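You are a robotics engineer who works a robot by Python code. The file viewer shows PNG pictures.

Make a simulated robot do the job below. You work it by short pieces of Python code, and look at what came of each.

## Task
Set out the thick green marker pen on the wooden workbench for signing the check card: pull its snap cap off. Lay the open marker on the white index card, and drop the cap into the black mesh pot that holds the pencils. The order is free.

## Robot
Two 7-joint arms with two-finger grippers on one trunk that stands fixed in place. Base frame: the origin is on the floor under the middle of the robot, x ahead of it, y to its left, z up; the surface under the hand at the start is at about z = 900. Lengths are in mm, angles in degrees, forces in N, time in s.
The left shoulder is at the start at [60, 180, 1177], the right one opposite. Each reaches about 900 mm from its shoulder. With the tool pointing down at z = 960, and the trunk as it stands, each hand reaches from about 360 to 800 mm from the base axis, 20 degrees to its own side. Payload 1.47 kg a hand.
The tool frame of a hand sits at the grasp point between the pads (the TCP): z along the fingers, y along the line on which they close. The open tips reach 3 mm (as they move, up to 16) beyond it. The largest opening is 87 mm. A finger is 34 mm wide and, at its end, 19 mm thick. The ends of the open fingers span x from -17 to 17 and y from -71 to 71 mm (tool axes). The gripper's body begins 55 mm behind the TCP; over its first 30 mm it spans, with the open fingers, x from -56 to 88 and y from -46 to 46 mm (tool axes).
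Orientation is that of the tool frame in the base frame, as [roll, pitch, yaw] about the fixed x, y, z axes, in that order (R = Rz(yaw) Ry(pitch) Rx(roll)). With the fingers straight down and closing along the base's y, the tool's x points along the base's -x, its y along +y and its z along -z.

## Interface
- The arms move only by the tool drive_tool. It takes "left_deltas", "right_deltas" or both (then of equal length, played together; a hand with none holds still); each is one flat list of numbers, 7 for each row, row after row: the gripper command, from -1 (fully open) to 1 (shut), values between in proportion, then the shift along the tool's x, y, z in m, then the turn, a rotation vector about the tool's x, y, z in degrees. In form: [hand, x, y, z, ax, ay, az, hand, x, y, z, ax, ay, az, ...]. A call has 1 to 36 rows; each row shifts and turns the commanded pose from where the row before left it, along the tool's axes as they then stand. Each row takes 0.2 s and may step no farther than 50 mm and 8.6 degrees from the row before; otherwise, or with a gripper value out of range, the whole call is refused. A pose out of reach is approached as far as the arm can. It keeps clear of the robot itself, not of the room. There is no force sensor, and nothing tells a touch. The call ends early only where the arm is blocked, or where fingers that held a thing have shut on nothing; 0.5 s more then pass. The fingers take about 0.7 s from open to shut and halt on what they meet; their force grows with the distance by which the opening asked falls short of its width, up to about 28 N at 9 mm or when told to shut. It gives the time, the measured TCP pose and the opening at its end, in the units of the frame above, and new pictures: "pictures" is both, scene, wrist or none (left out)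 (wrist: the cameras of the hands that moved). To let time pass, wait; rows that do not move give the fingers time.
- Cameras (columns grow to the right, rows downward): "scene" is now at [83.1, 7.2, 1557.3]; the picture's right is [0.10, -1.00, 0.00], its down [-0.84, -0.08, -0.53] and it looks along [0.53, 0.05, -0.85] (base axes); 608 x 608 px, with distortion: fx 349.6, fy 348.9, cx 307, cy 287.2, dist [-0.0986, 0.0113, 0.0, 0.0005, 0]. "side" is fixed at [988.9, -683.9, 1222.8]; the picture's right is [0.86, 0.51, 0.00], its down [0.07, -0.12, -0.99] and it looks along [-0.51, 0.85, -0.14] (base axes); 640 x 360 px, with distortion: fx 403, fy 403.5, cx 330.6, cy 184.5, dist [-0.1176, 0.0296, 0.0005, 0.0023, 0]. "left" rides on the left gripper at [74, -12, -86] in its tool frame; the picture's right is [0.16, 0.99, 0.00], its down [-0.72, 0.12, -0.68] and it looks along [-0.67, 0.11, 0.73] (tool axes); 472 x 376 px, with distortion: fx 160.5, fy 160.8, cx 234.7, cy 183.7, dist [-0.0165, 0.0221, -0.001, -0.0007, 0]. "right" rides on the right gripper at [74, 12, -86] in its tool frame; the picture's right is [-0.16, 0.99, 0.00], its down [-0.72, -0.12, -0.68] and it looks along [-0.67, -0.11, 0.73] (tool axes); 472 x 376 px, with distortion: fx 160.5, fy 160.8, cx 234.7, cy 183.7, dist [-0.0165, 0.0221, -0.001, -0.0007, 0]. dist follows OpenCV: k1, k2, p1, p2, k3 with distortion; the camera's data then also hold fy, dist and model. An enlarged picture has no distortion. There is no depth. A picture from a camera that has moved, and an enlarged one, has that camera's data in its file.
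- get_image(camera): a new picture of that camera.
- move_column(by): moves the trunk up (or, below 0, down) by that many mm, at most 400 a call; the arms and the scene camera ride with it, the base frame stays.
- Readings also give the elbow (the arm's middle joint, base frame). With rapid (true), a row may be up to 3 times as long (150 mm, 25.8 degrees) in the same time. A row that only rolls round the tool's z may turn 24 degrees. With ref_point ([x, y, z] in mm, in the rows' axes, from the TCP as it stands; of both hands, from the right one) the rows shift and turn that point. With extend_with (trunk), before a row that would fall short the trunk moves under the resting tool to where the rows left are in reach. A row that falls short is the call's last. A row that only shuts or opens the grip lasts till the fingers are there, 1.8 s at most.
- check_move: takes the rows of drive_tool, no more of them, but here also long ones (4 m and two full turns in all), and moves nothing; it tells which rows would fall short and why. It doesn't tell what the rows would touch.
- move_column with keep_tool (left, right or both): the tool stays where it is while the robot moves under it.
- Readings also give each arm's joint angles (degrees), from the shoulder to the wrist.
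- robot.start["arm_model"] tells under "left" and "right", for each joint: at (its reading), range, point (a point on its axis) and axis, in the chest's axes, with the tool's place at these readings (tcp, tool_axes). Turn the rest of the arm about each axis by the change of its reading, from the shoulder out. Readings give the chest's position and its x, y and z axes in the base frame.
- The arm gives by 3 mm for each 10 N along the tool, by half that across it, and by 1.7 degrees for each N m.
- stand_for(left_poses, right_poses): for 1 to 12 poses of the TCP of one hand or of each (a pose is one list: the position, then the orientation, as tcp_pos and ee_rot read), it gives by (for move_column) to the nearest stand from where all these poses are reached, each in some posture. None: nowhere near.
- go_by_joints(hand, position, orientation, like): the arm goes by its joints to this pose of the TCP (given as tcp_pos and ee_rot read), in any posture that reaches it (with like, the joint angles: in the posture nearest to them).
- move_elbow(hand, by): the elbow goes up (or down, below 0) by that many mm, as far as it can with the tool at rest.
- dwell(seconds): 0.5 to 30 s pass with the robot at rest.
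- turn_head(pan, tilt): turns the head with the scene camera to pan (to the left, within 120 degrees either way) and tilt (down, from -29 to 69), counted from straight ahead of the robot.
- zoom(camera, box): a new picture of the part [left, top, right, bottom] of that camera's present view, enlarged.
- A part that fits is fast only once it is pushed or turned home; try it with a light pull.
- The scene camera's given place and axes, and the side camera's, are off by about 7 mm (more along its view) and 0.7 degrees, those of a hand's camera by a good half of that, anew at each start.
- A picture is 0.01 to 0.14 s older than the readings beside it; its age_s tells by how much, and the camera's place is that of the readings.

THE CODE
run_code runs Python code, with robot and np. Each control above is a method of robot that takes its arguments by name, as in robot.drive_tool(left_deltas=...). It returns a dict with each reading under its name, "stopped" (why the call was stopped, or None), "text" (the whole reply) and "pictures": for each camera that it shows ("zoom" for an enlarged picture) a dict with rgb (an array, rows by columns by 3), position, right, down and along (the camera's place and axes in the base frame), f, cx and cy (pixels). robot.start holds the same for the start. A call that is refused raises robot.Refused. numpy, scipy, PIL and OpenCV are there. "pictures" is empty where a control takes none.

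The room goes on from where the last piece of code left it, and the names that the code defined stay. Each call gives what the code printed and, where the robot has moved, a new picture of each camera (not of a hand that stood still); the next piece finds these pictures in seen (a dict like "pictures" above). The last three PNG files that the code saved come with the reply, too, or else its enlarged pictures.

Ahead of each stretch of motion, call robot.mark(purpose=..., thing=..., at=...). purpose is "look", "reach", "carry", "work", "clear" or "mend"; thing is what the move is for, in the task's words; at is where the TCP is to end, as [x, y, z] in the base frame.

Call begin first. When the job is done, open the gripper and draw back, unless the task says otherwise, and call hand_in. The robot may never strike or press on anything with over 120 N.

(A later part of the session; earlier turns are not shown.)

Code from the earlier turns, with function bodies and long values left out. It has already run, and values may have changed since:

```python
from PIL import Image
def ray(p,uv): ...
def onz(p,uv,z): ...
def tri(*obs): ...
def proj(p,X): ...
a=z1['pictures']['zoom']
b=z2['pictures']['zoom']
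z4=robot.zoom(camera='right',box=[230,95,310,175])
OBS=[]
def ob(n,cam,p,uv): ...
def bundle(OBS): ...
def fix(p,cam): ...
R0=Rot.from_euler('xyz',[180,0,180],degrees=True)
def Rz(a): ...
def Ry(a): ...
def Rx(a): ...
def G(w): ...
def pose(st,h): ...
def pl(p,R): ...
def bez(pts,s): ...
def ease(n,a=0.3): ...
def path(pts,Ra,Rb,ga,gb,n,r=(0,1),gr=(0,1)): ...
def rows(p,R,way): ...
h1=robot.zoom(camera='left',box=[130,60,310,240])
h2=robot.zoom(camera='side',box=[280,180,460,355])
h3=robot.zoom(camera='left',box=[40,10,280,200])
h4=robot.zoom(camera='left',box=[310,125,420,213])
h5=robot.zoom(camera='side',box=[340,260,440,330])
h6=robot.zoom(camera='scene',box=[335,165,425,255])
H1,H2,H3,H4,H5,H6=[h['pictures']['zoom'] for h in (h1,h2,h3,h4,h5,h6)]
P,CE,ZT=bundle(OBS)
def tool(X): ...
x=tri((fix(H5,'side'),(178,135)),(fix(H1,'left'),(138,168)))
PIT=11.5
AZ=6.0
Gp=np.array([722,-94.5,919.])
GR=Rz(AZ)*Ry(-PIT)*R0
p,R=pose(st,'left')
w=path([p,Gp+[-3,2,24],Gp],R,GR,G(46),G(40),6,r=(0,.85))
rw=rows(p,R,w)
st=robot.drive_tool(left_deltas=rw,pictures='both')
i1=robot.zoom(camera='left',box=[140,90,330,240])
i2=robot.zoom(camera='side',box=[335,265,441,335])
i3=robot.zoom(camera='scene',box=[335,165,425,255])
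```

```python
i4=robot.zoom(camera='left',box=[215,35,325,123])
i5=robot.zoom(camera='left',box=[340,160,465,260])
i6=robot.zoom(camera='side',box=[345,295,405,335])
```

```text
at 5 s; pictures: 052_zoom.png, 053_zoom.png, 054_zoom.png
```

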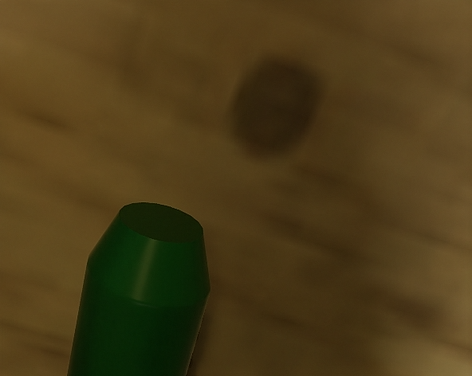

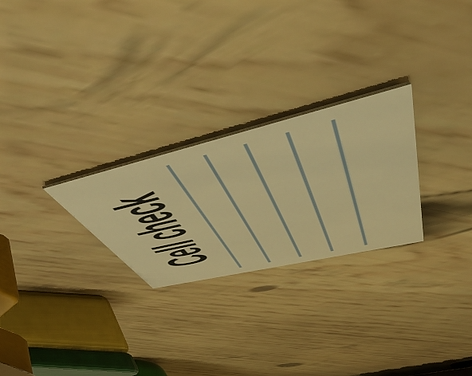

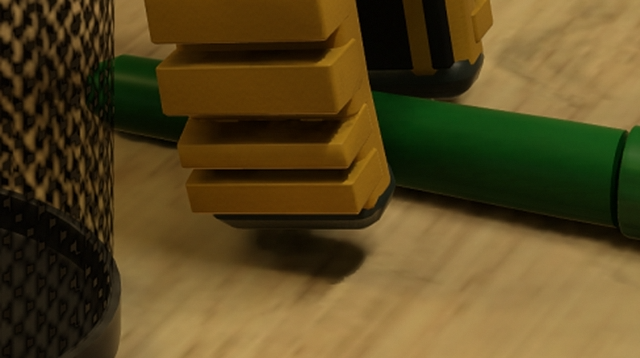

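```python
I1,I2,I3,I4,I5,I6=[h['pictures']['zoom'] for h in (i1,i2,i3,i4,i5,i6)]
ob('kA','left',I4,(277,107));ob('tail','left',I4,(161,222))
for n,uv in [('c1',(411,84)),('c0',(423,241)),('c2',(43,189)),('c3',(152,288)),('kD',(263,289))]: ob(n,'left',I5,uv)
P,CE,ZT=bundle(OBS)
p,R=pose(st,'left')
print('tail',tri((fix(I4,'left'),(161,222)),(fix(H3,'left'),(349,94))),'kA',tri((fix(I4,'left'),(277,107)),(fix(H3,'left'),(385,53))))
q=fix(I1,'left');s=fix(I2,'side')
x=tri((q,(212,286)),(s,(428,251)));print('rim',x,tool(x[0]))
x=tri((q,(207,312)),(s,(506,265)));print('end',x,tool(x[0]))
x=tri((fix(I4,'left'),(161,222)),(s,(122,201)));print('tail',x,tool(x[0]))
# side view: barrel top and bottom at plane through the axis
n=np.array([-np.sin(np.radians(6)),np.cos(np.radians(6)),0])
def onpl(q,uv,X,n):
    o,d=ray(q,uv);return o+d*((np.array(X)-o)@n)/(d@n)
for t,bb in [((150,183),(150,226)),((300,205),(300,257)),((420,224),(420,278)),((440,224),(440,285))]:
    m=onpl(s,np.add(t,bb)/2,[722,-95,908],n);print(m.round(1),round((bb[1]-t[1])/s['f']*((m-s['position'])@s['along'])*.95,1))
print('tip',onpl(s,(200,279),p-39*n,n),onpl(s,(278,279),p-39*n,n),onpl(s,(330,204),p+24*n,n))
```

```text
cost 18.92051920093929 table 897.4 1.9
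[[ 1.24 -1.45 -2.72  0.34  0.31 -0.41]
 [-2.92  2.06 -5.99 -0.36 -0.58  0.06]
 [ 0.35 -2.    3.73  0.3   0.25 -0.01]
 [ 1.32  1.67 -2.12 -0.11  0.1   0.38]]
c0 [756.8 196.5 898.1] [1.9 1.8 1.9]
c1 [698.   83.2 898.1] [1.9 1.7 1.9]
c2 [765.5  48.2 898.2] [1.8 1.7 1.8]
c3 [823.5 159.9 898.3] [1.9 1.8 1.9]
capend [804.8 -87.4 908.4] [2.1 2.  2.2]
kA [658.  -92.7 897.3] [1.9 1.6 1.9]
kB [597.8 -96.6 897.4] [2.  1.7 1.9]
kC [ 597.8 -248.2  897.3] [2.  1.8 1.9]
kD [813.8 208.8 897. ] [1.9 1.9 1.9]
pg [ 640.8 -141.  1052.5] [1.9 1.6 1.8]
pottop [ 676.5 -193.5  993.4] [2.2 1.9 2.1]
py [ 629.5 -151.4 1052.6] [1.9 1.6 1.9]
tail [ 670.  -101.6  902.9] [2.6 1.8 3.8]
tail (array([ 671.5, -101.4,  898.8]), [0.1, 0.1]) kA (array([659.5, -91.9, 892.1]), [0.3, 0.3])
rim (array([779.2, -90.8, 907.7]), [0.2, 0.2]) [-52.3  -1.9  23.6]
end (array([804.7, -87.4, 907.8]), [0.0, 0.0]) [-77.5  -1.2  28.7]
tail (array([ 669.2, -102.5,  903.3]), [0.4, 0.4]) [56.9 -1.6  5.5]
[678.6 -99.6 902.9] 14.6
[734.  -93.7 904.4] 17.1
[775.8 -89.3 906. ] 17.3
[782.5 -88.6 906.2] 19.4
tip [ 716.17723989 -134.96345516  900.32946805] [ 743.06495853 -132.13744205  906.27679542] [735.02270144 -69.63569572 904.67702014]
at 5 s; pictures: none, as the robot has not moved
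```

```python
p,R=pose(st,'left')
q=p+[0,0,-3.5]
st=robot.drive_tool(left_deltas=rows(p,R,[(q,R,G(30)),(q,R,G(20)),(q,R,1),(q,R,1)]),pictures='both')
print(st['text'])
j1=robot.zoom(camera='left',box=[140,70,330,230])
j2=robot.zoom(camera='side',box=[335,265,441,335])
```

```text
rows 4 max step [3.5 0. ]
t: 6.5
left_tcp_pos: [723.9, -96.8, 919.4]
left_ee_rot: [-179.8, 11.9, -174.0]
left_grip_width: 3.9
left_joint angles: [-21.4, 85.9, -1.3, 36.8, -27.4, 56.7, 40.4]
left_elbow: [401.7, 50.5, 1212.8]
right_tcp_pos: [550.8, -226.6, 1284.2]
right_ee_rot: [-180.0, 0.1, 180.0]
right_grip_width: 86.7
right_joint angles: [-2.3, 19.8, 6.2, 82.2, -22.2, 81.7, 12.2]
right_elbow: [217.4, -283.1, 1489.5]
left joints allow a turn about the tool's z of: [220.0, -140.0]
trunk travel left (down, up): [-176.0, 54.0]
chest position: [29.8, 0.1, 1177.8]
chest axes: [[1.0, 0.0, 0.0006], [0.0, 1.0, -0.0002], [-0.0006, 0.0002, 1.0]]
head pan, tilt: [5.6, 57.8]
at 7 s; pictures: scene, left, side, 056_zoom.png, 057_zoom.png
```

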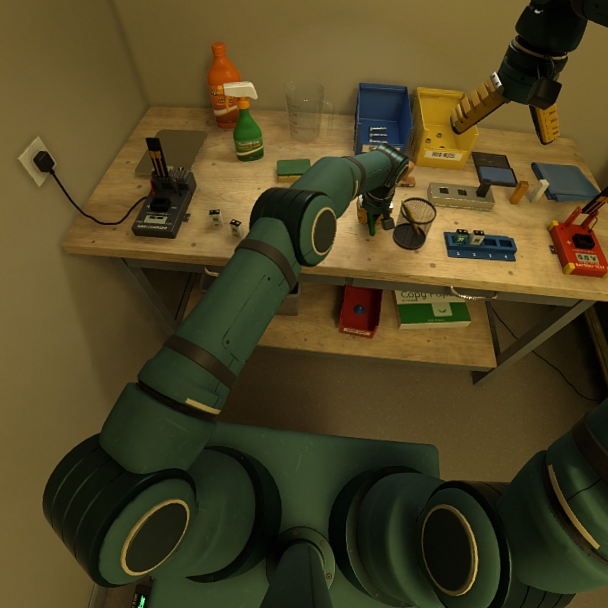

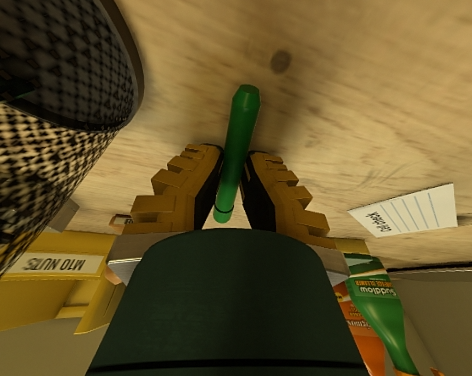

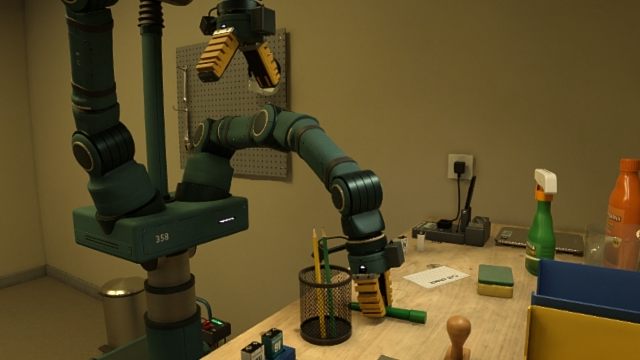

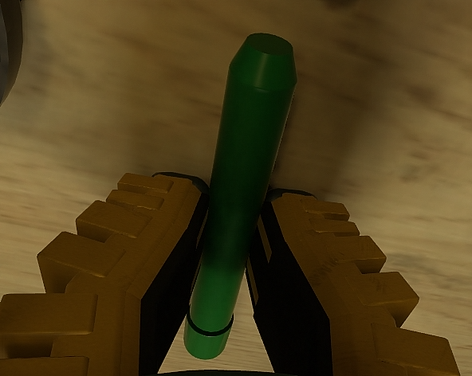

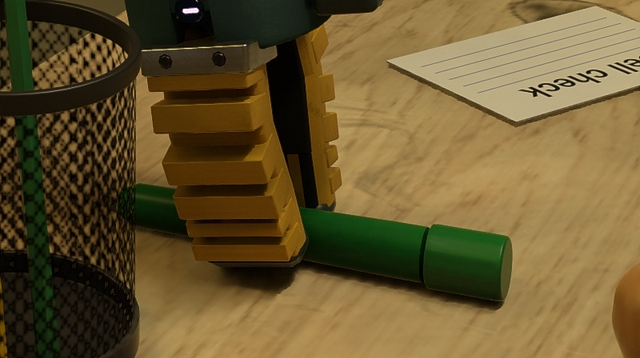

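```python
g=robot.get_image(camera='left');print(g['text'],[k for k in g])
k1=robot.zoom(camera='left',box=[195,130,275,194])
k2=robot.zoom(camera='side',box=[345,295,405,335])
k3=robot.zoom(camera='scene',box=[335,165,425,255])
def bright(z,name,gm=0.55):
    im=z['pictures']['zoom']['rgb'];Image.fromarray((255*(im/255.)**gm).astype(np.uint8)).resize((im.shape[1]*3//2,im.shape[0]*3//2),Image.BICUBIC).save(name)
bright(k1,'k1.png');bright(k2,'k2.png',.7);Image.fromarray(k3['pictures']['zoom']['rgb']).save('k3.png')
```

```text
taken ['stopped', 'text', 'taken', 'pictures']
at 7 s; pictures: k1.png, k2.png, k3.png
```

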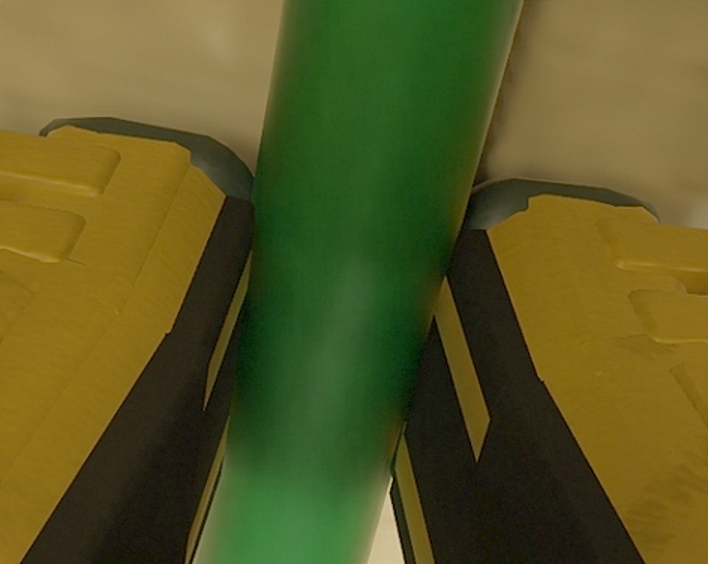

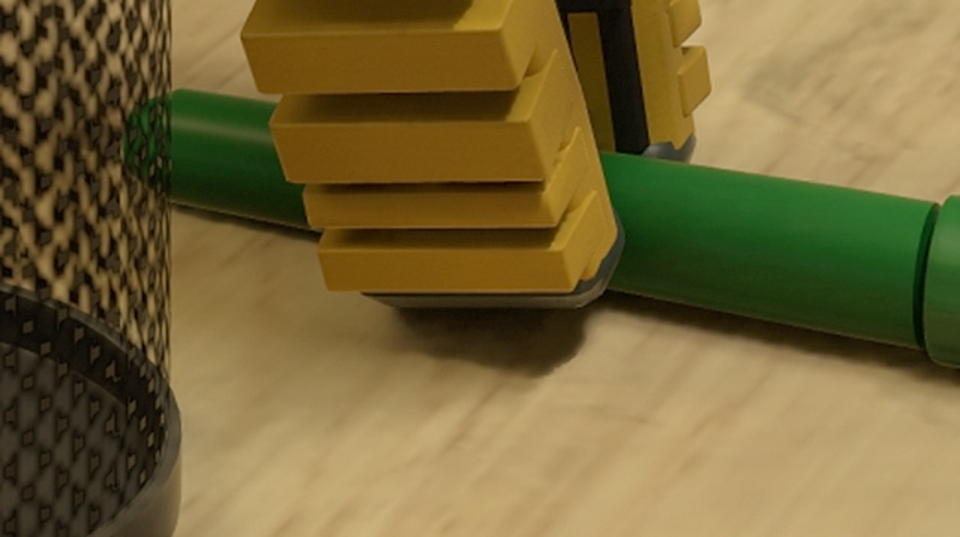

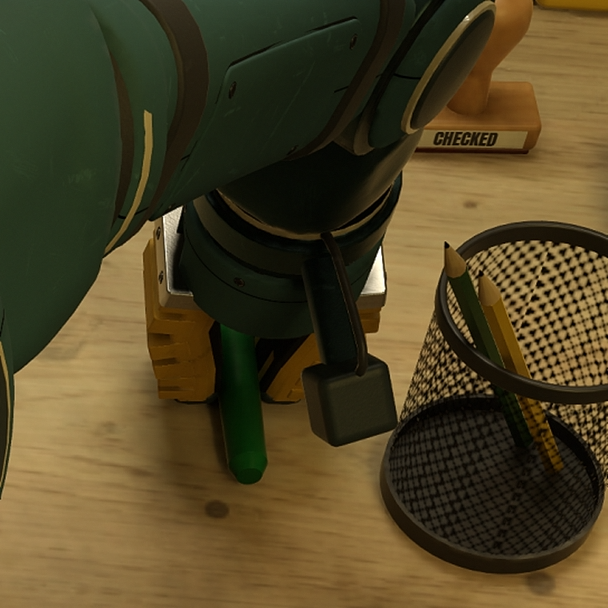

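```python
p,R=pose(st,'left');grasp_st=st
LM=np.array([560,10,1110.])
robot.mark(purpose='carry',thing='thick green marker pen',at=LM.tolist())
w=path([p,p+[0,1,18],p+[-7,16,42]],R,R,1,1,5)
st=robot.drive_tool(left_deltas=rows(p,R,w),pictures='both')
print(st['text'])
j3=robot.zoom(camera='left',box=[140,70,330,230])
j4=robot.zoom(camera='side',box=[330,245,436,315])
j5=robot.zoom(camera='scene',box=[335,170,405,240])
```

```text
rows 5 max step [11.5  0. ]
t: 7.9
left_tcp_pos: [716.6, -80.8, 958.8]
left_ee_rot: [-179.8, 11.8, -173.8]
left_grip_width: 2.0
left_joint angles: [-21.8, 77.4, -1.8, 47.5, -27.4, 54.6, 41.5]
left_elbow: [401.1, 67.8, 1261.7]
right_tcp_pos: [551.1, -224.6, 1284.8]
right_ee_rot: [-180.0, 0.1, 180.0]
right_grip_width: 86.7
right_joint angles: [-2.3, 19.8, 6.2, 82.2, -22.2, 81.7, 12.2]
right_elbow: [217.4, -283.1, 1489.5]
left joints allow a turn about the tool's z of: [220.0, -150.0]
trunk travel left (down, up): [-176.0, 54.0]
chest position: [29.5, 0.3, 1177.4]
chest axes: [[1.0, 0.0, -0.0001], [0.0, 1.0, 0.0], [0.0001, 0.0, 1.0]]
head pan, tilt: [5.6, 57.8]
at 8 s; pictures: scene, left, side, 064_zoom.png, 065_zoom.png, 066_zoom.png
```

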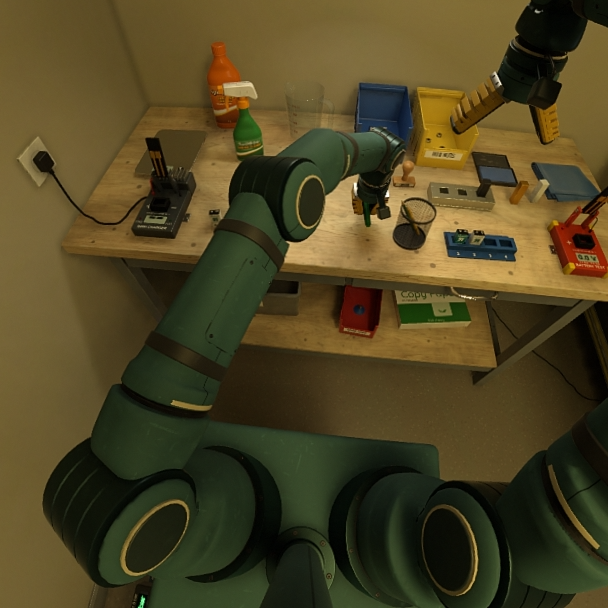

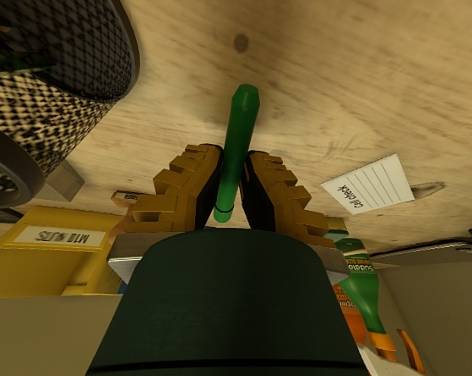

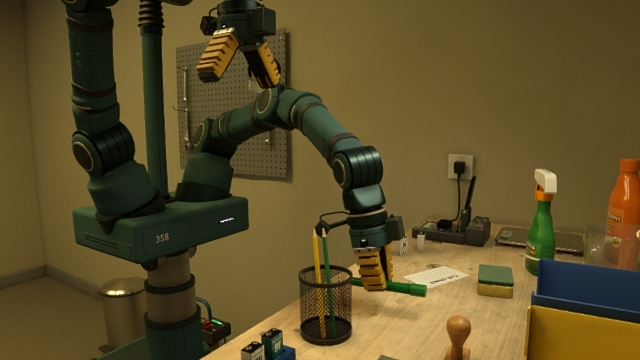

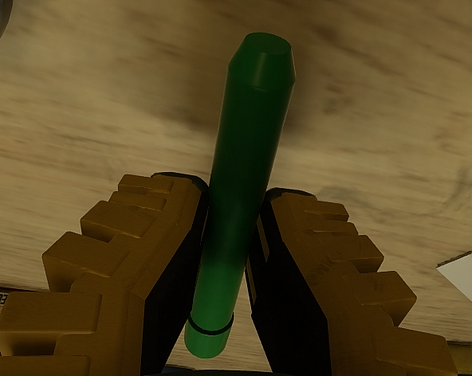

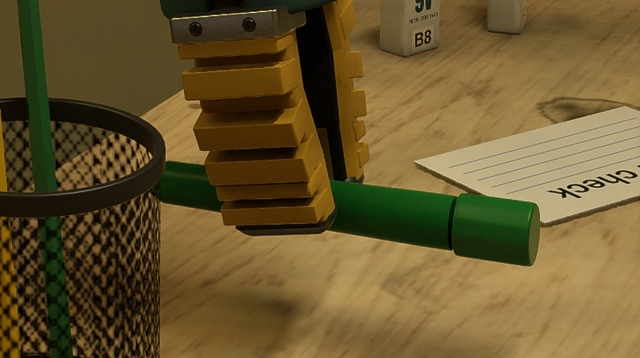

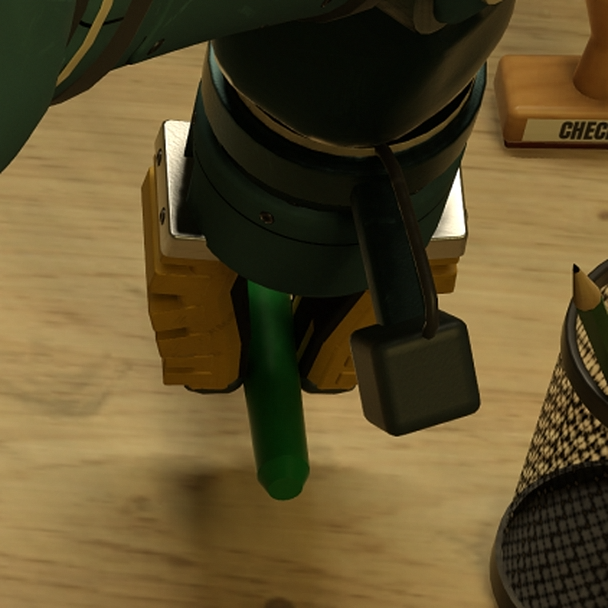

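```python
p,R=pose(st,'left');p2,R2=pose(st,'right')
q=fix(j3['pictures']['zoom'],'left');s=fix(j4['pictures']['zoom'],'side');sc5=fix(j5['pictures']['zoom'],'scene')
x=tri((q,(211,319)),(s,(456,222)));print('rim',x,tool(x[0]))
x=tri((q,(206,342)),(s,(534,234)));print('end',x,tool(x[0]))
x=tri((q,(268,44)),(sc5,(285,487)));print('tail',x,tool(x[0]))
rimT=np.array([-52,-.5,22.8]);axT=np.array([-134,0,23.2]);axT/=np.linalg.norm(axT)
LM=np.array([570,5,1100.]);LR=Rz(6)*Rx(-35)*Ry(-9.8)*R0
ax=LR.apply(axT);print(ax)
RR=Rz(6)*Rx(55)*R0;zr=RR.as_matrix()[:,2]
RM=LM+LR.apply(rimT+18*axT);Rpre=RM-45*zr;print(RM,Rpre)
N=13
wl=path([p,p+[-15,40,55],LM],R,LR,1,1,N,r=(0,1))
wr=path([p2,Rpre-120*zr,Rpre],R2,RR,-1,G(48),N,r=(0,.95),gr=(0,.6))
def model(p,R,w):
    S=[([0,0,-z],32) for z in range(-0+70,200,20)]+[([86,0,-100],30),([-42,0,-80],24)]
    for sg in (-1,1):
        for t in np.linspace(0,1,6):
            for xx in (-7,7): S.append(([xx,sg*((w/2+9)*(1-t)+28*t),6-62*t],11+5*t))
    return np.array([p+R.apply(c) for c,r in S]),np.array([r for c,r in S])
def gap(A,B): return (np.linalg.norm(A[0][:,None]-B[0][None],axis=2)-A[1][:,None]-B[1][None]).min()
pen=(np.array([P[k]+t*np.array([20,-66,-150]) for k in('pg','py') for t in np.linspace(0,.5,6)]),np.full(12,4))
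for (a1,A1,_),(a2,A2,g2) in zip(wl+[wl[-1]],wr+[(RM,RR,G(48))]):
    A,B=model(a1,A1,16),model(a2,A2,(1-g2)*43.5);print(round(gap(A,B)),round(gap(A,pen)),round(gap(B,pen)),end=' | ')
rl,rr=rows(p,R,wl),rows(p2,R2,wr)
print(robot.check_move(left_deltas=rows(p,R,wl+[wl[-1]]*2),right_deltas=rows(p2,R2,wr+[(RM,RR,G(48)),(RM+50*ax,RR,1)]))['text'])
```

```text
rim (array([772.5, -74.5, 946.8]), [0.8, 0.8]) [-52.6   0.3  23.2]
end (array([798. , -71.3, 946.6]), [0.3, 0.3]) [-77.7   0.8  28.7]
tail (array([662.7, -86.7, 943.2]), [0.0, 0.0]) [56.3 -0.   4.2]
[ 9.94545357e-01  1.04304506e-01 -3.21594858e-04]
[ 643.58102456    4.46469997 1089.12709259] [ 647.43413625  -32.19520899 1114.93803223]
152 27 220 | 137 37 211 | 116 53 198 | 97 57 175 | 84 65 147 | 80 74 122 | 75 81 101 | 64 89 83 | 43 100 70 | 35 113 67 | 37 126 66 | 40 135 66 | 41 139 66 | 36 139 75 | rows 13 max step [22.   3.4]
rows 13 max step [27.5  5.7]
rows 15 max step [22.   3.4]
rows 15 max step [50.   5.7]
every row is in reach
at 8 s; pictures: scene, side
```

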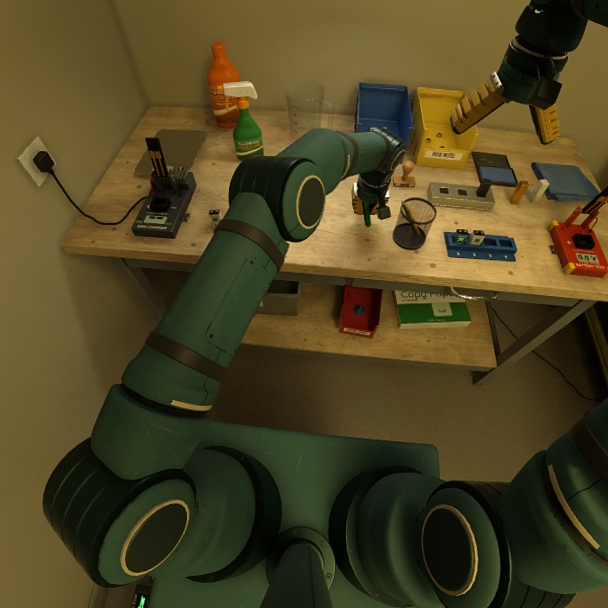

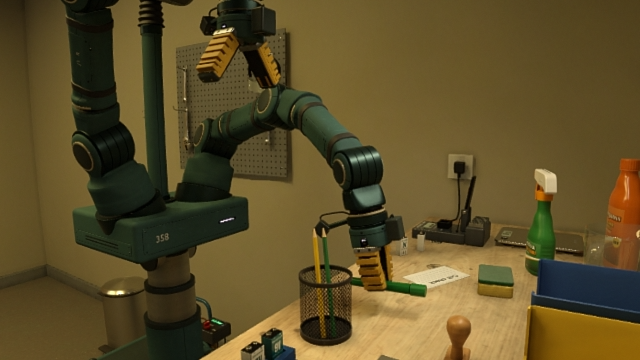

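```python
rimT=np.array([-52.6,0.2,23.4]);axT=np.array([-134,0.4,24.3]);axT/=np.linalg.norm(axT)
LR=Rz(6)*Rx(-35)*Ry(-10.3)*R0;ax=LR.apply(axT)
RM=LM+LR.apply(rimT+18*axT);Rpre=RM-42*zr
N=12
wl=path([p,p+[-15,40,55],LM],R,LR,1,1,N)
wr=path([p2,Rpre-120*zr,Rpre],R2,RR,-1,G(48),N,r=(0,.95),gr=(0,.6))
robot.mark(purpose='reach',thing='snap cap',at=RM.tolist())
st=robot.drive_tool(left_deltas=rows(p,R,wl),right_deltas=rows(p2,R2,wr),pictures='both')
print(st['text'],pl(LM,LR),pl(Rpre,RR))
def zat(cam,X,hw):
    pic=robot.get_image(camera=cam)['pictures'][cam];u,v=proj(fix(pic,cam),X);Hh,W=pic['rgb'].shape[:2];hh=hw*Hh/W
    u=np.clip(u,hw,W-hw);v=np.clip(v,hh,Hh-hh)
    return robot.zoom(camera=cam,box=[int(u-hw),int(v-hh),int(u+hw),int(v+hh)])['pictures']['zoom']
m1=zat('right',RM-20*ax,90);m2=zat('side',RM-25*ax,65);m3=zat('scene',RM-25*ax,55)
```

```text
rows 12 max step [23.9  3.7]
rows 12 max step [30.2  6.2]
t: 10.8
left_tcp_pos: [570.0, 6.3, 1099.3]
left_ee_rot: [-144.4, 8.3, -168.0]
left_grip_width: 2.0
left_joint angles: [9.0, 36.0, 26.4, 107.2, -11.0, 23.7, 27.0]
left_elbow: [300.3, 293.5, 1427.8]
right_tcp_pos: [648.3, -32.5, 1109.9]
right_ee_rot: [124.7, -0.2, -174.0]
right_grip_width: 49.3
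right_joint angles: [13.5, 53.2, 24.9, 73.5, 17.8, 61.2, -11.4]
right_elbow: [368.1, -299.4, 1338.5]
left joints allow a turn about the tool's z of: [240.0, -200.0]
right joints allow a turn about the tool's z of: [200.0, -200.0]
trunk travel left (down, up): [-176.0, 54.0]
chest position: [30.3, 0.2, 1175.0]
chest axes: [[1.0, 0.0001, -0.0001], [-0.0001, 1.0, 0.0001], [0.0001, -0.0001, 1.0]]
head pan, tilt: [5.6, 57.8] [570.0, 5.0, 1100.0, -144.56144810523853, 8.422192813803171, -168.04917850344367] [647.9218591934539, -29.045742798574203, 1112.7955606511866, 124.99999999999999, -1.2722218725854067e-14, -174.0]
at 11 s; pictures: scene, right, left, side, 072_zoom.png, 074_zoom.png, 076_zoom.png
```

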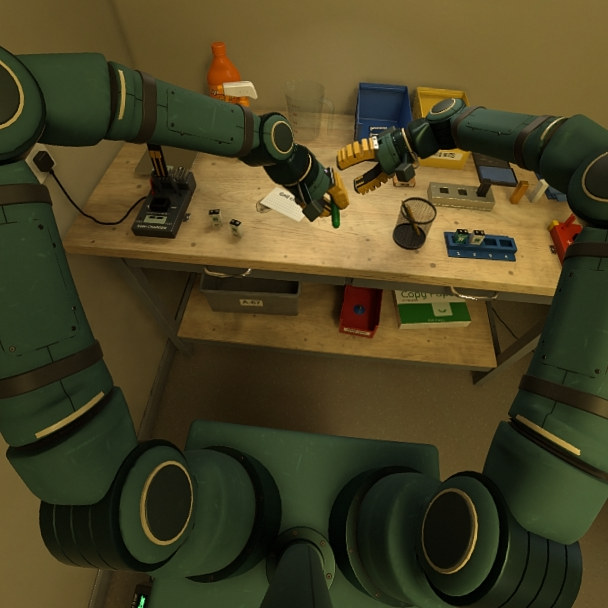

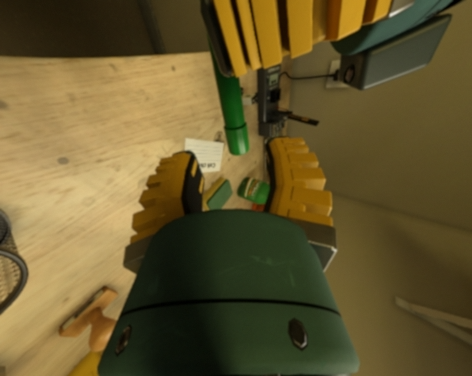

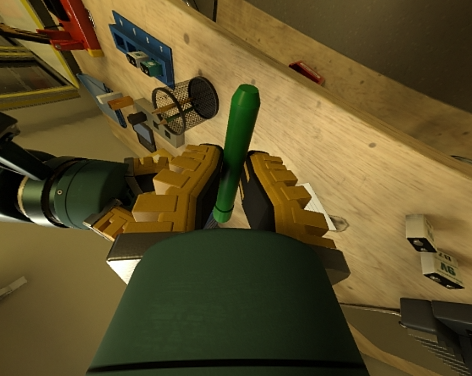

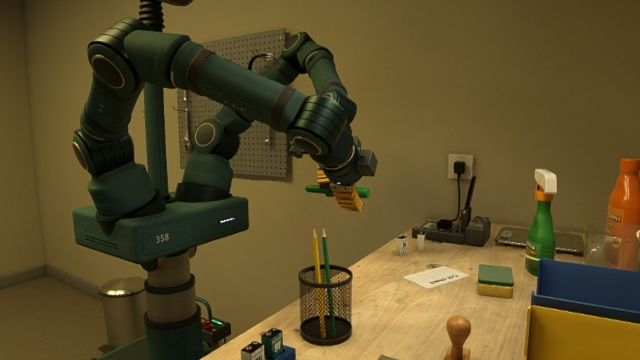

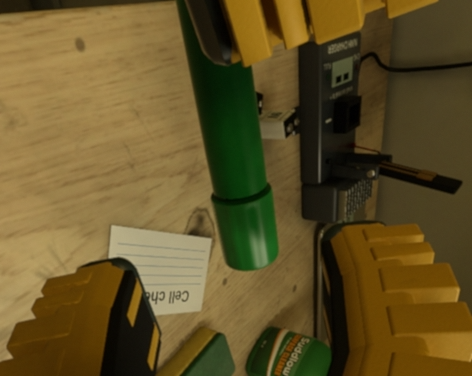

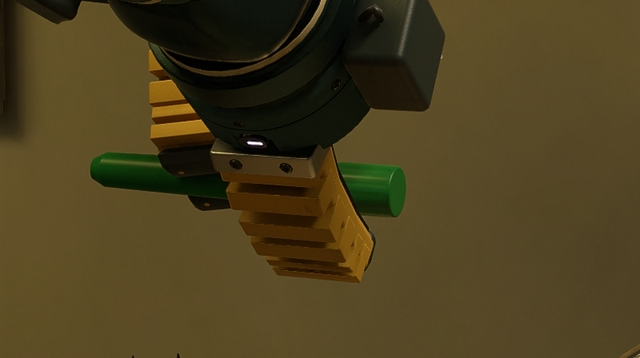

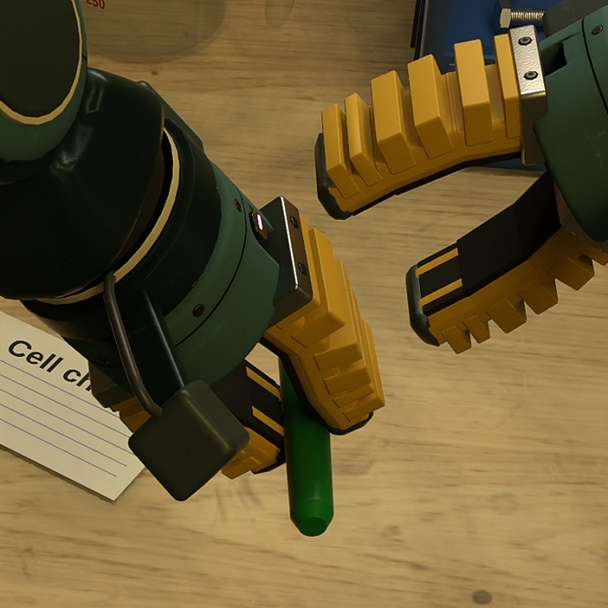

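```python
p,R=pose(st,'left');p2,R2=pose(st,'right')
def tool2(X): return R2.inv().apply(np.array(X)-p2).round(1)
rim=p+R.apply(rimT);end=p+R.apply(rimT+26*axT)
print('kin rim',tool2(rim),'end',tool2(end))
for q in (m1,fix(m1,'right')):
    print(proj(q,rim),proj(q,end))
    for u1,u2 in [((212,199),(271,189)),((225,260),(278,252))]:
        o,d1=ray(q,u1);o,d2=ray(q,u2);an=np.arccos(d1@d2)/2;d=(d1+d2)/np.linalg.norm(d1+d2)
        print([tool2(o+d*r_/np.sin(an)) for r_ in (10,10.5)])
    x=tri((q,(251.5,256)),(fix(m2,'side'),(397,192)));print('end tri',tool2(x[0]),x[1])
    for uv in [(135,268),(320,238)]:
        o,d=ray(q,uv);o=R2.inv().apply(o-p2);d=R2.inv().apply(d);print(uv,(o+d*(15-o[0])/d[0]).round(1))
print(proj(fix(m2,'side'),end),proj(fix(m2,'side'),p+R.apply([56.3,0,4.2])))
```

```text
kin rim [17.8  4.2 44.7] end [-8.2  4.2 44.8]
[243.41112329 196.15818193] [254.51114948 264.70541713]
[array([16.1,  3.2, 50.6]), array([13.2,  2.8, 57.5])]
[array([-8. ,  3.2, 50.7]), array([-12.1,   2.8,  57.6])]
end tri [-5.5  3.8 46.3] [0.3, 0.3]
(135, 268) [ 15.  -27.4  14.6]
(320, 238) [15.  24.7 16.5]
[237.6012459  192.45717946] [249.46396199 260.38642476]
[array([15.8,  5.1, 47.8]), array([12.9,  4.7, 54.7])]
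[array([-8.3,  5. , 47.9]), array([-12.5,   4.6,  54.8])]
end tri [-6.4  4.5 45.4] [0.9, 0.9]
(135, 268) [ 15.  -25.7  11.7]
(320, 238) [15.  26.3 13.1]
[401.93211121 190.31854826] [ 98.96997629 168.11626871]
at 11 s; pictures: none, as the robot has not moved
```

```python
RG=p2+R2.apply([1,4.4,42])
w=path([p2,p2+R2.apply([1,4.4,18]),RG],R2,R2,G(48),G(38),4)+[(RG,R2,G(24)),(RG,R2,1),(RG,R2,1)]
robot.mark(purpose='reach',thing='snap cap',at=RG.tolist())
st=robot.drive_tool(right_deltas=rows(p2,R2,w),pictures='both')
print(st['text'],RG)
m1=zat('right',RG-20*ax,90);m2=zat('side',RG-25*ax,65);m3=zat('left',RG-50*ax,95)
```

```text
rows 7 max step [13.2  0. ]
t: 13.2
left_tcp_pos: [569.7, 6.7, 1099.7]
left_ee_rot: [-144.7, 8.4, -167.9]
left_grip_width: 2.0
left_joint angles: [8.9, 35.8, 26.2, 107.3, -11.1, 23.6, 27.2]
left_elbow: [298.1, 292.9, 1428.1]
right_tcp_pos: [644.4, 5.2, 1091.5]
right_ee_rot: [125.1, -0.2, -173.9]
right_grip_width: 14.9
right_joint angles: [10.7, 55.5, 24.7, 74.7, 17.7, 56.7, -10.8]
right_elbow: [372.5, -283.5, 1329.0]
right joints allow a turn about the tool's z of: [200.0, -200.0]
trunk travel left (down, up): [-176.0, 54.0]
chest position: [30.2, 0.3, 1175.0]
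chest axes: [[1.0, 0.0, 0.0], [0.0, 1.0, 0.0], [0.0, 0.0, 1.0]]
head pan, tilt: [5.6, 57.8] [ 643.36383977    4.22006675 1089.61130808]
at 13 s; pictures: scene, right, side, 080_zoom.png, 082_zoom.png, 084_zoom.png
```

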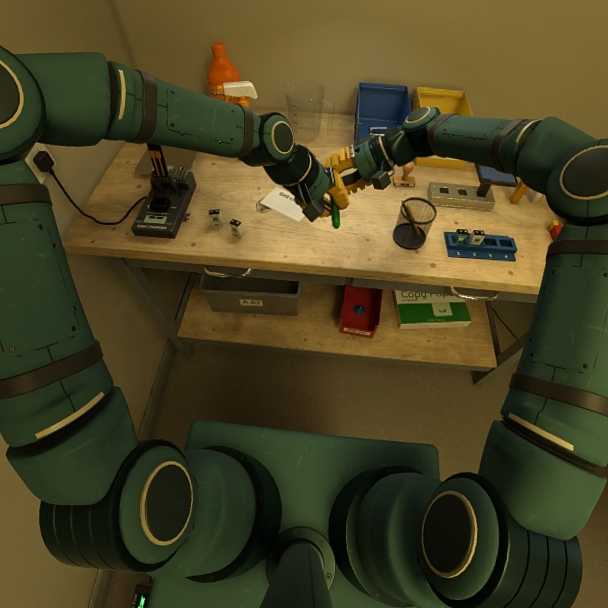

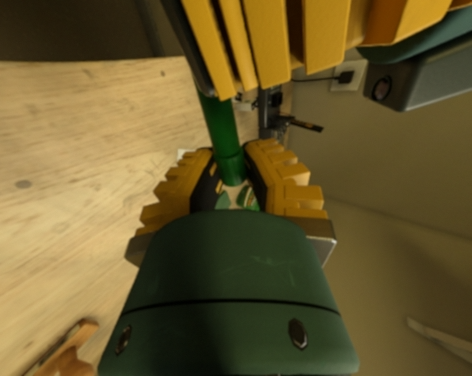

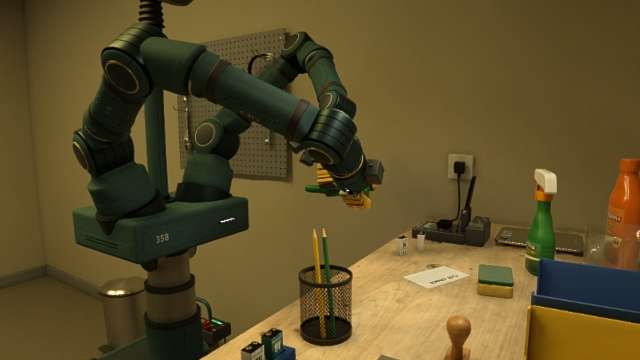

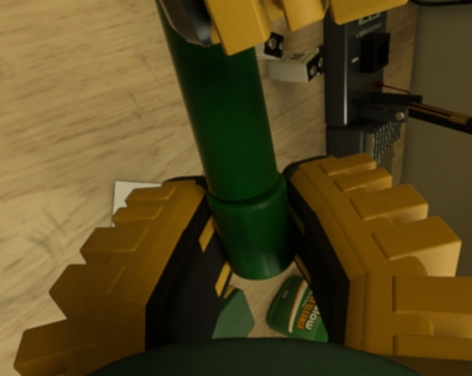

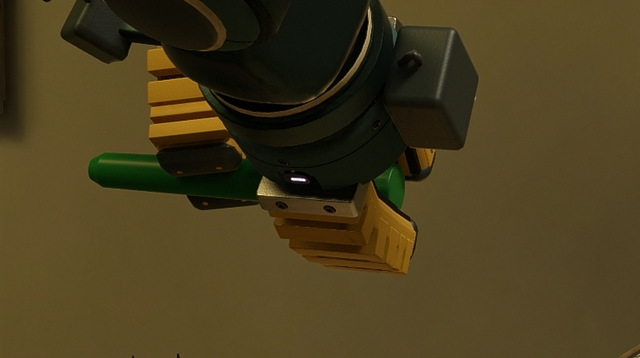

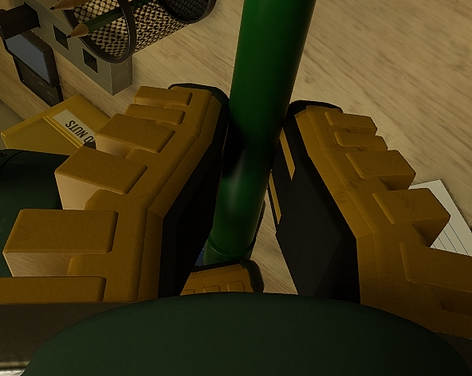

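```python
p,R=pose(st,'left');p2,R2=pose(st,'right');ax=R.apply(axT)
robot.mark(purpose='work',thing='snap cap',at=(p2+42*ax).tolist())
w=[(p2+s*ax,R2,1) for s in (2,5,8.5,12,16,20)]
st=robot.drive_tool(right_deltas=rows(p2,R2,w),pictures='both')
print(st['text'])
m1=zat('right',RG-5*ax,90);m2=zat('side',RG-25*ax,65);m3=robot.zoom(camera='left',box=[140,70,330,230])
```

```text
rows 6 max step [4. 0.]
t: 14.7
left_tcp_pos: [569.8, 6.3, 1099.5]
left_ee_rot: [-144.6, 8.5, -168.3]
left_grip_width: 2.0
left_joint angles: [9.0, 35.9, 26.4, 107.2, -11.1, 23.7, 26.9]
left_elbow: [300.8, 291.5, 1428.7]
right_tcp_pos: [664.2, 8.2, 1091.0]
right_ee_rot: [125.0, -0.3, -174.0]
right_grip_width: 14.9
right_joint angles: [9.2, 58.3, 24.0, 68.3, 17.1, 59.7, -9.5]
right_elbow: [385.5, -267.6, 1314.9]
right joints allow a turn about the tool's z of: [200.0, -200.0]
trunk travel left (down, up): [-176.0, 54.0]
chest position: [30.2, 0.3, 1175.0]
chest axes: [[1.0, 0.0, 0.0], [0.0, 1.0, -0.0001], [0.0, 0.0001, 1.0]]
head pan, tilt: [5.6, 57.8]
at 15 s; pictures: scene, right, side, 088_zoom.png, 090_zoom.png, 091_zoom.png
```

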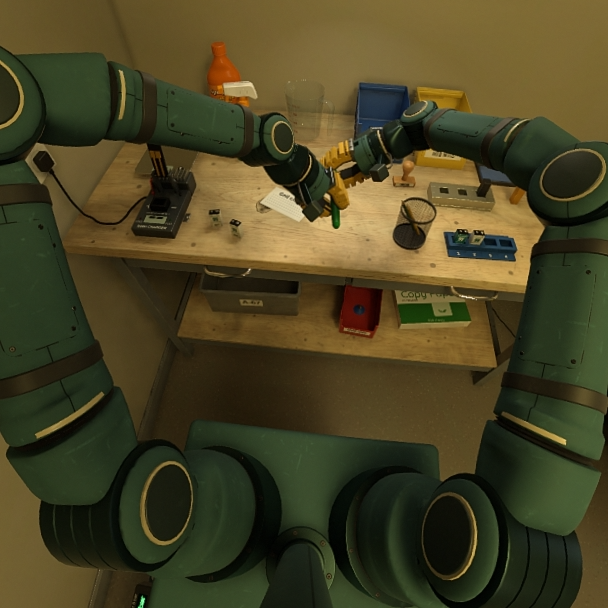

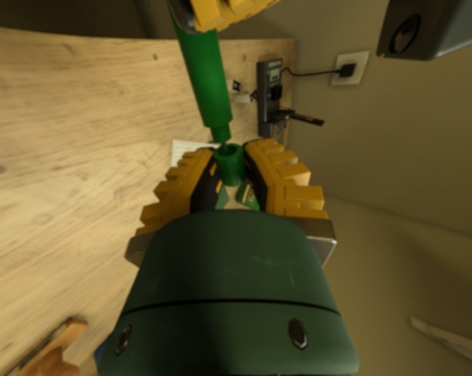

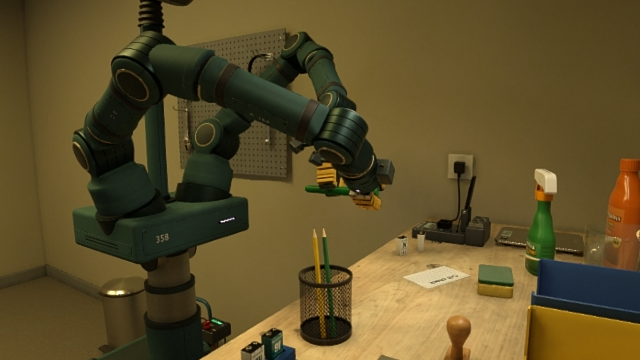

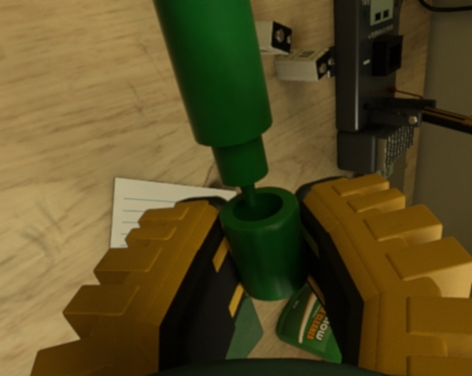

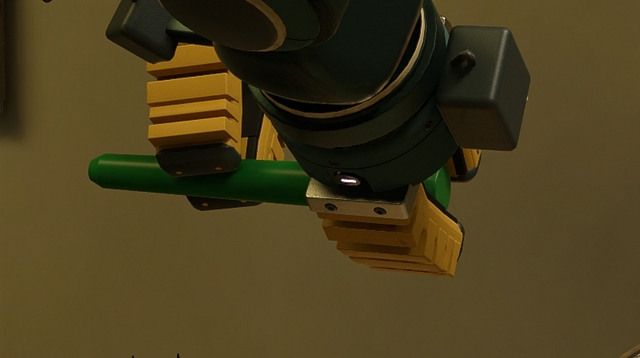

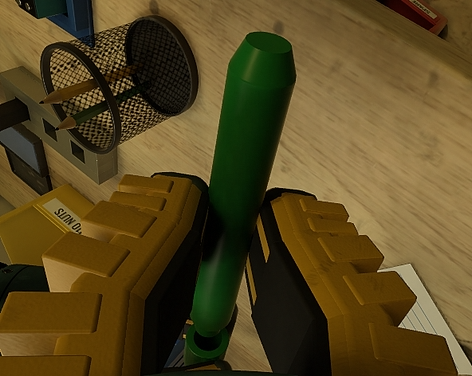

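```python
A_,B_,Rr=fix(a,'scene'),fix(b,'side'),fix(z4['pictures']['zoom'],'right')
print('pencil feet',tri((A_,(426,358)),(B_,(196,306))),tri((Rr,(128,172)),(B_,(222,303))))
for uv in [(330,222),(526,238),(415,160),(445,300)]: print(onz(A_,uv,994).round())
p,R=pose(st,'left');p2,R2=pose(st,'right')
DP=np.array([694,-195,1021.]);DR=Rz(6)*R0
wr=path([p2,p2+55*ax,p2+55*ax+[0,-5,3],[700,-190,1125],DP+[0,0,70],DP],R2,DR,1,1,14,r=(.1,.88))
A=model(p,R,16);nib=(np.array([p+R.apply(rimT+20*axT)]),np.array([2]))
for a2,A2,g2 in wr:
    B=model(a2,A2,20);print(a2.round(),round(gap(A,B)),round(gap(nib,B)),round(gap(B,pen)))
rr=rows(p2,R2,wr);ck=robot.check_move(right_deltas=rr)['text'];print(ck)
```

```text
pencil feet (array([ 688.5, -219.7,  902.7]), [0.3, 0.3]) (array([ 700.3, -208.4,  902.9]), [0.6, 0.6])
[ 676. -153.  994.]
[ 676. -235.  994.]
[ 718. -192.  994.]
[ 637. -199.  994.]
[ 669.    9. 1091.] 43 11 83
[ 683.    9. 1091.] 46 21 85
[ 7.000e+02 -1.000e+00  1.093e+03] 61 36 82
[ 707.  -25. 1097.] 82 44 86
[ 708.  -51. 1099.] 100 56 81
[ 707.  -77. 1100.] 107 72 70
[ 706. -103. 1100.] 117 92 57
[ 703. -129. 1098.] 131 113 51
[ 701. -154. 1092.] 146 135 49
[ 697. -177. 1081.] 159 155 41
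[ 695. -191. 1060.] 161 160 38
[ 694. -195. 1040.] 158 160 32
[ 694. -195. 1026.] 157 160 28
[ 694. -195. 1021.] 156 161 27
rows 14 max step [26.   6.4]
every row is in reach
at 15 s; pictures: scene, side
```

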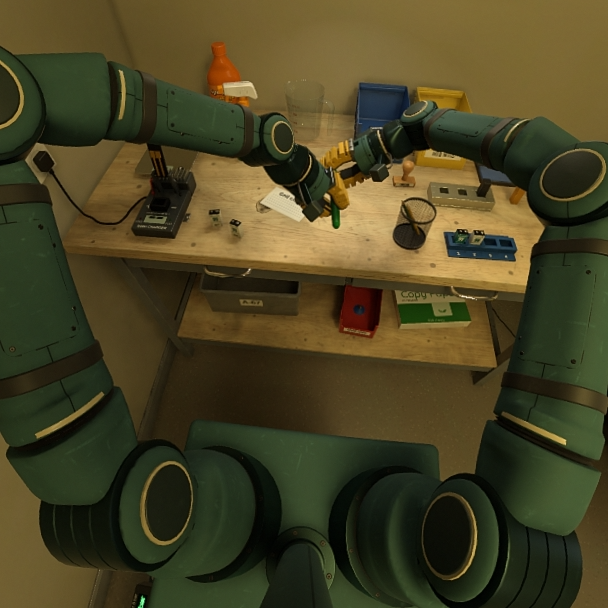

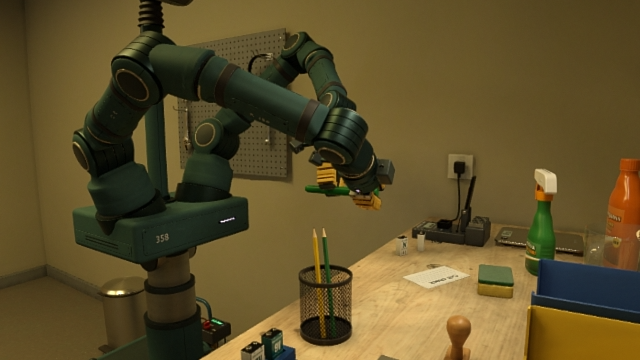

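```python
DP=np.array([693,-198.5,1018.])
wr=path([p2,p2+55*ax,p2+55*ax+[0,-5,3],[700,-190,1125],DP+[0,0,70],DP],R2,DR,1,1,13,r=(.1,.88))
robot.mark(purpose='carry',thing='snap cap',at=DP.tolist())
st=robot.drive_tool(right_deltas=rows(p2,R2,wr),pictures='both')
print(st['text'])
m1=zat('right',DP+[-10,0,-20],110);m2=zat('side',DP+[-10,0,-20],90);m3=zat('left',DP+[-10,0,-20],55)
```

```text
rows 13 max step [28.4  6.9]
t: 16.2
left_tcp_pos: [568.8, 3.4, 1100.3]
left_ee_rot: [-144.6, 8.5, -168.3]
left_grip_width: 2.0
left_joint angles: [9.0, 35.9, 26.4, 107.2, -11.1, 23.7, 26.9]
left_elbow: [300.8, 291.5, 1428.7]
right_tcp_pos: [704.6, -84.5, 1100.5]
right_ee_rot: [147.9, 0.0, -174.3]
right_grip_width: 0.0
right_joint angles: [2.5, 57.9, 11.0, 52.5, 2.8, 72.4, -2.5]
right_elbow: [389.2, -240.4, 1325.9]
right joints allow a turn about the tool's z of: [190.0, -190.0]
trunk travel left (down, up): [-176.0, 54.0]
chest position: [30.0, -0.1, 1176.7]
chest axes: [[1.0, 0.0001, 0.0005], [-0.0001, 1.0, 0.0003], [-0.0005, -0.0003, 1.0]]
head pan, tilt: [5.6, 57.8]
stopped in row 6 (right hand): the held thing left the tool; the commanded pose is now the measured one
at 16 s; pictures: scene, right, side, 097_zoom.png, 099_zoom.png, 101_zoom.png
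```

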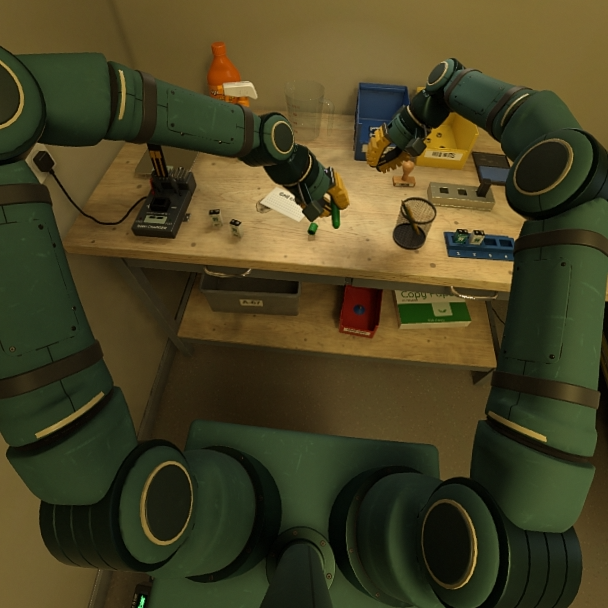

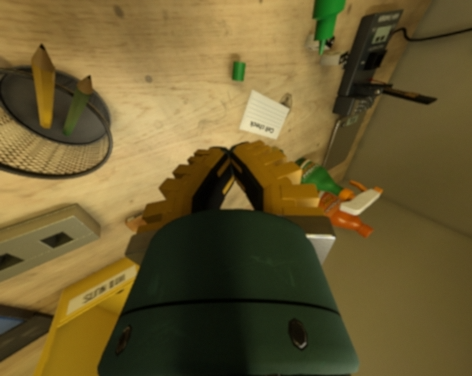

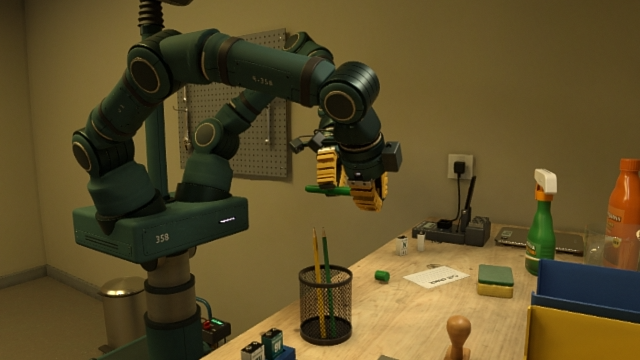

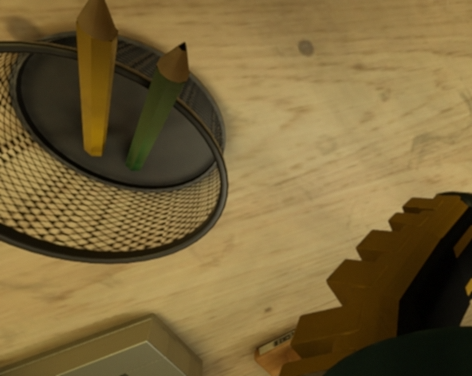

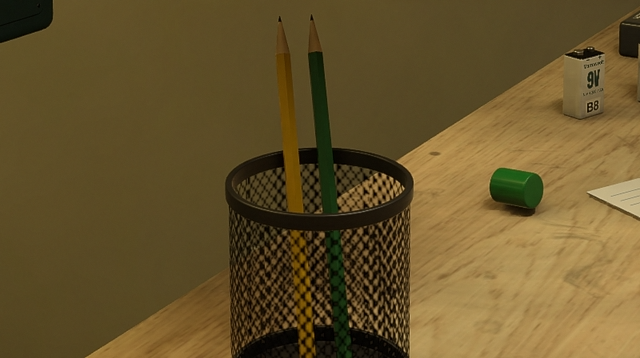

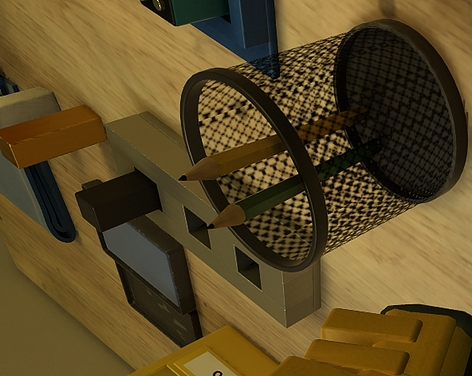

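```python
n1=robot.zoom(camera='scene',box=[250,175,360,285])['pictures']['zoom']
n2=robot.zoom(camera='side',box=[340,245,446,305])['pictures']['zoom']
n3=robot.zoom(camera='right',box=[195,40,315,145])['pictures']['zoom']
```

```text
at 16 s; pictures: 103_zoom.png, 104_zoom.png, 105_zoom.png
```

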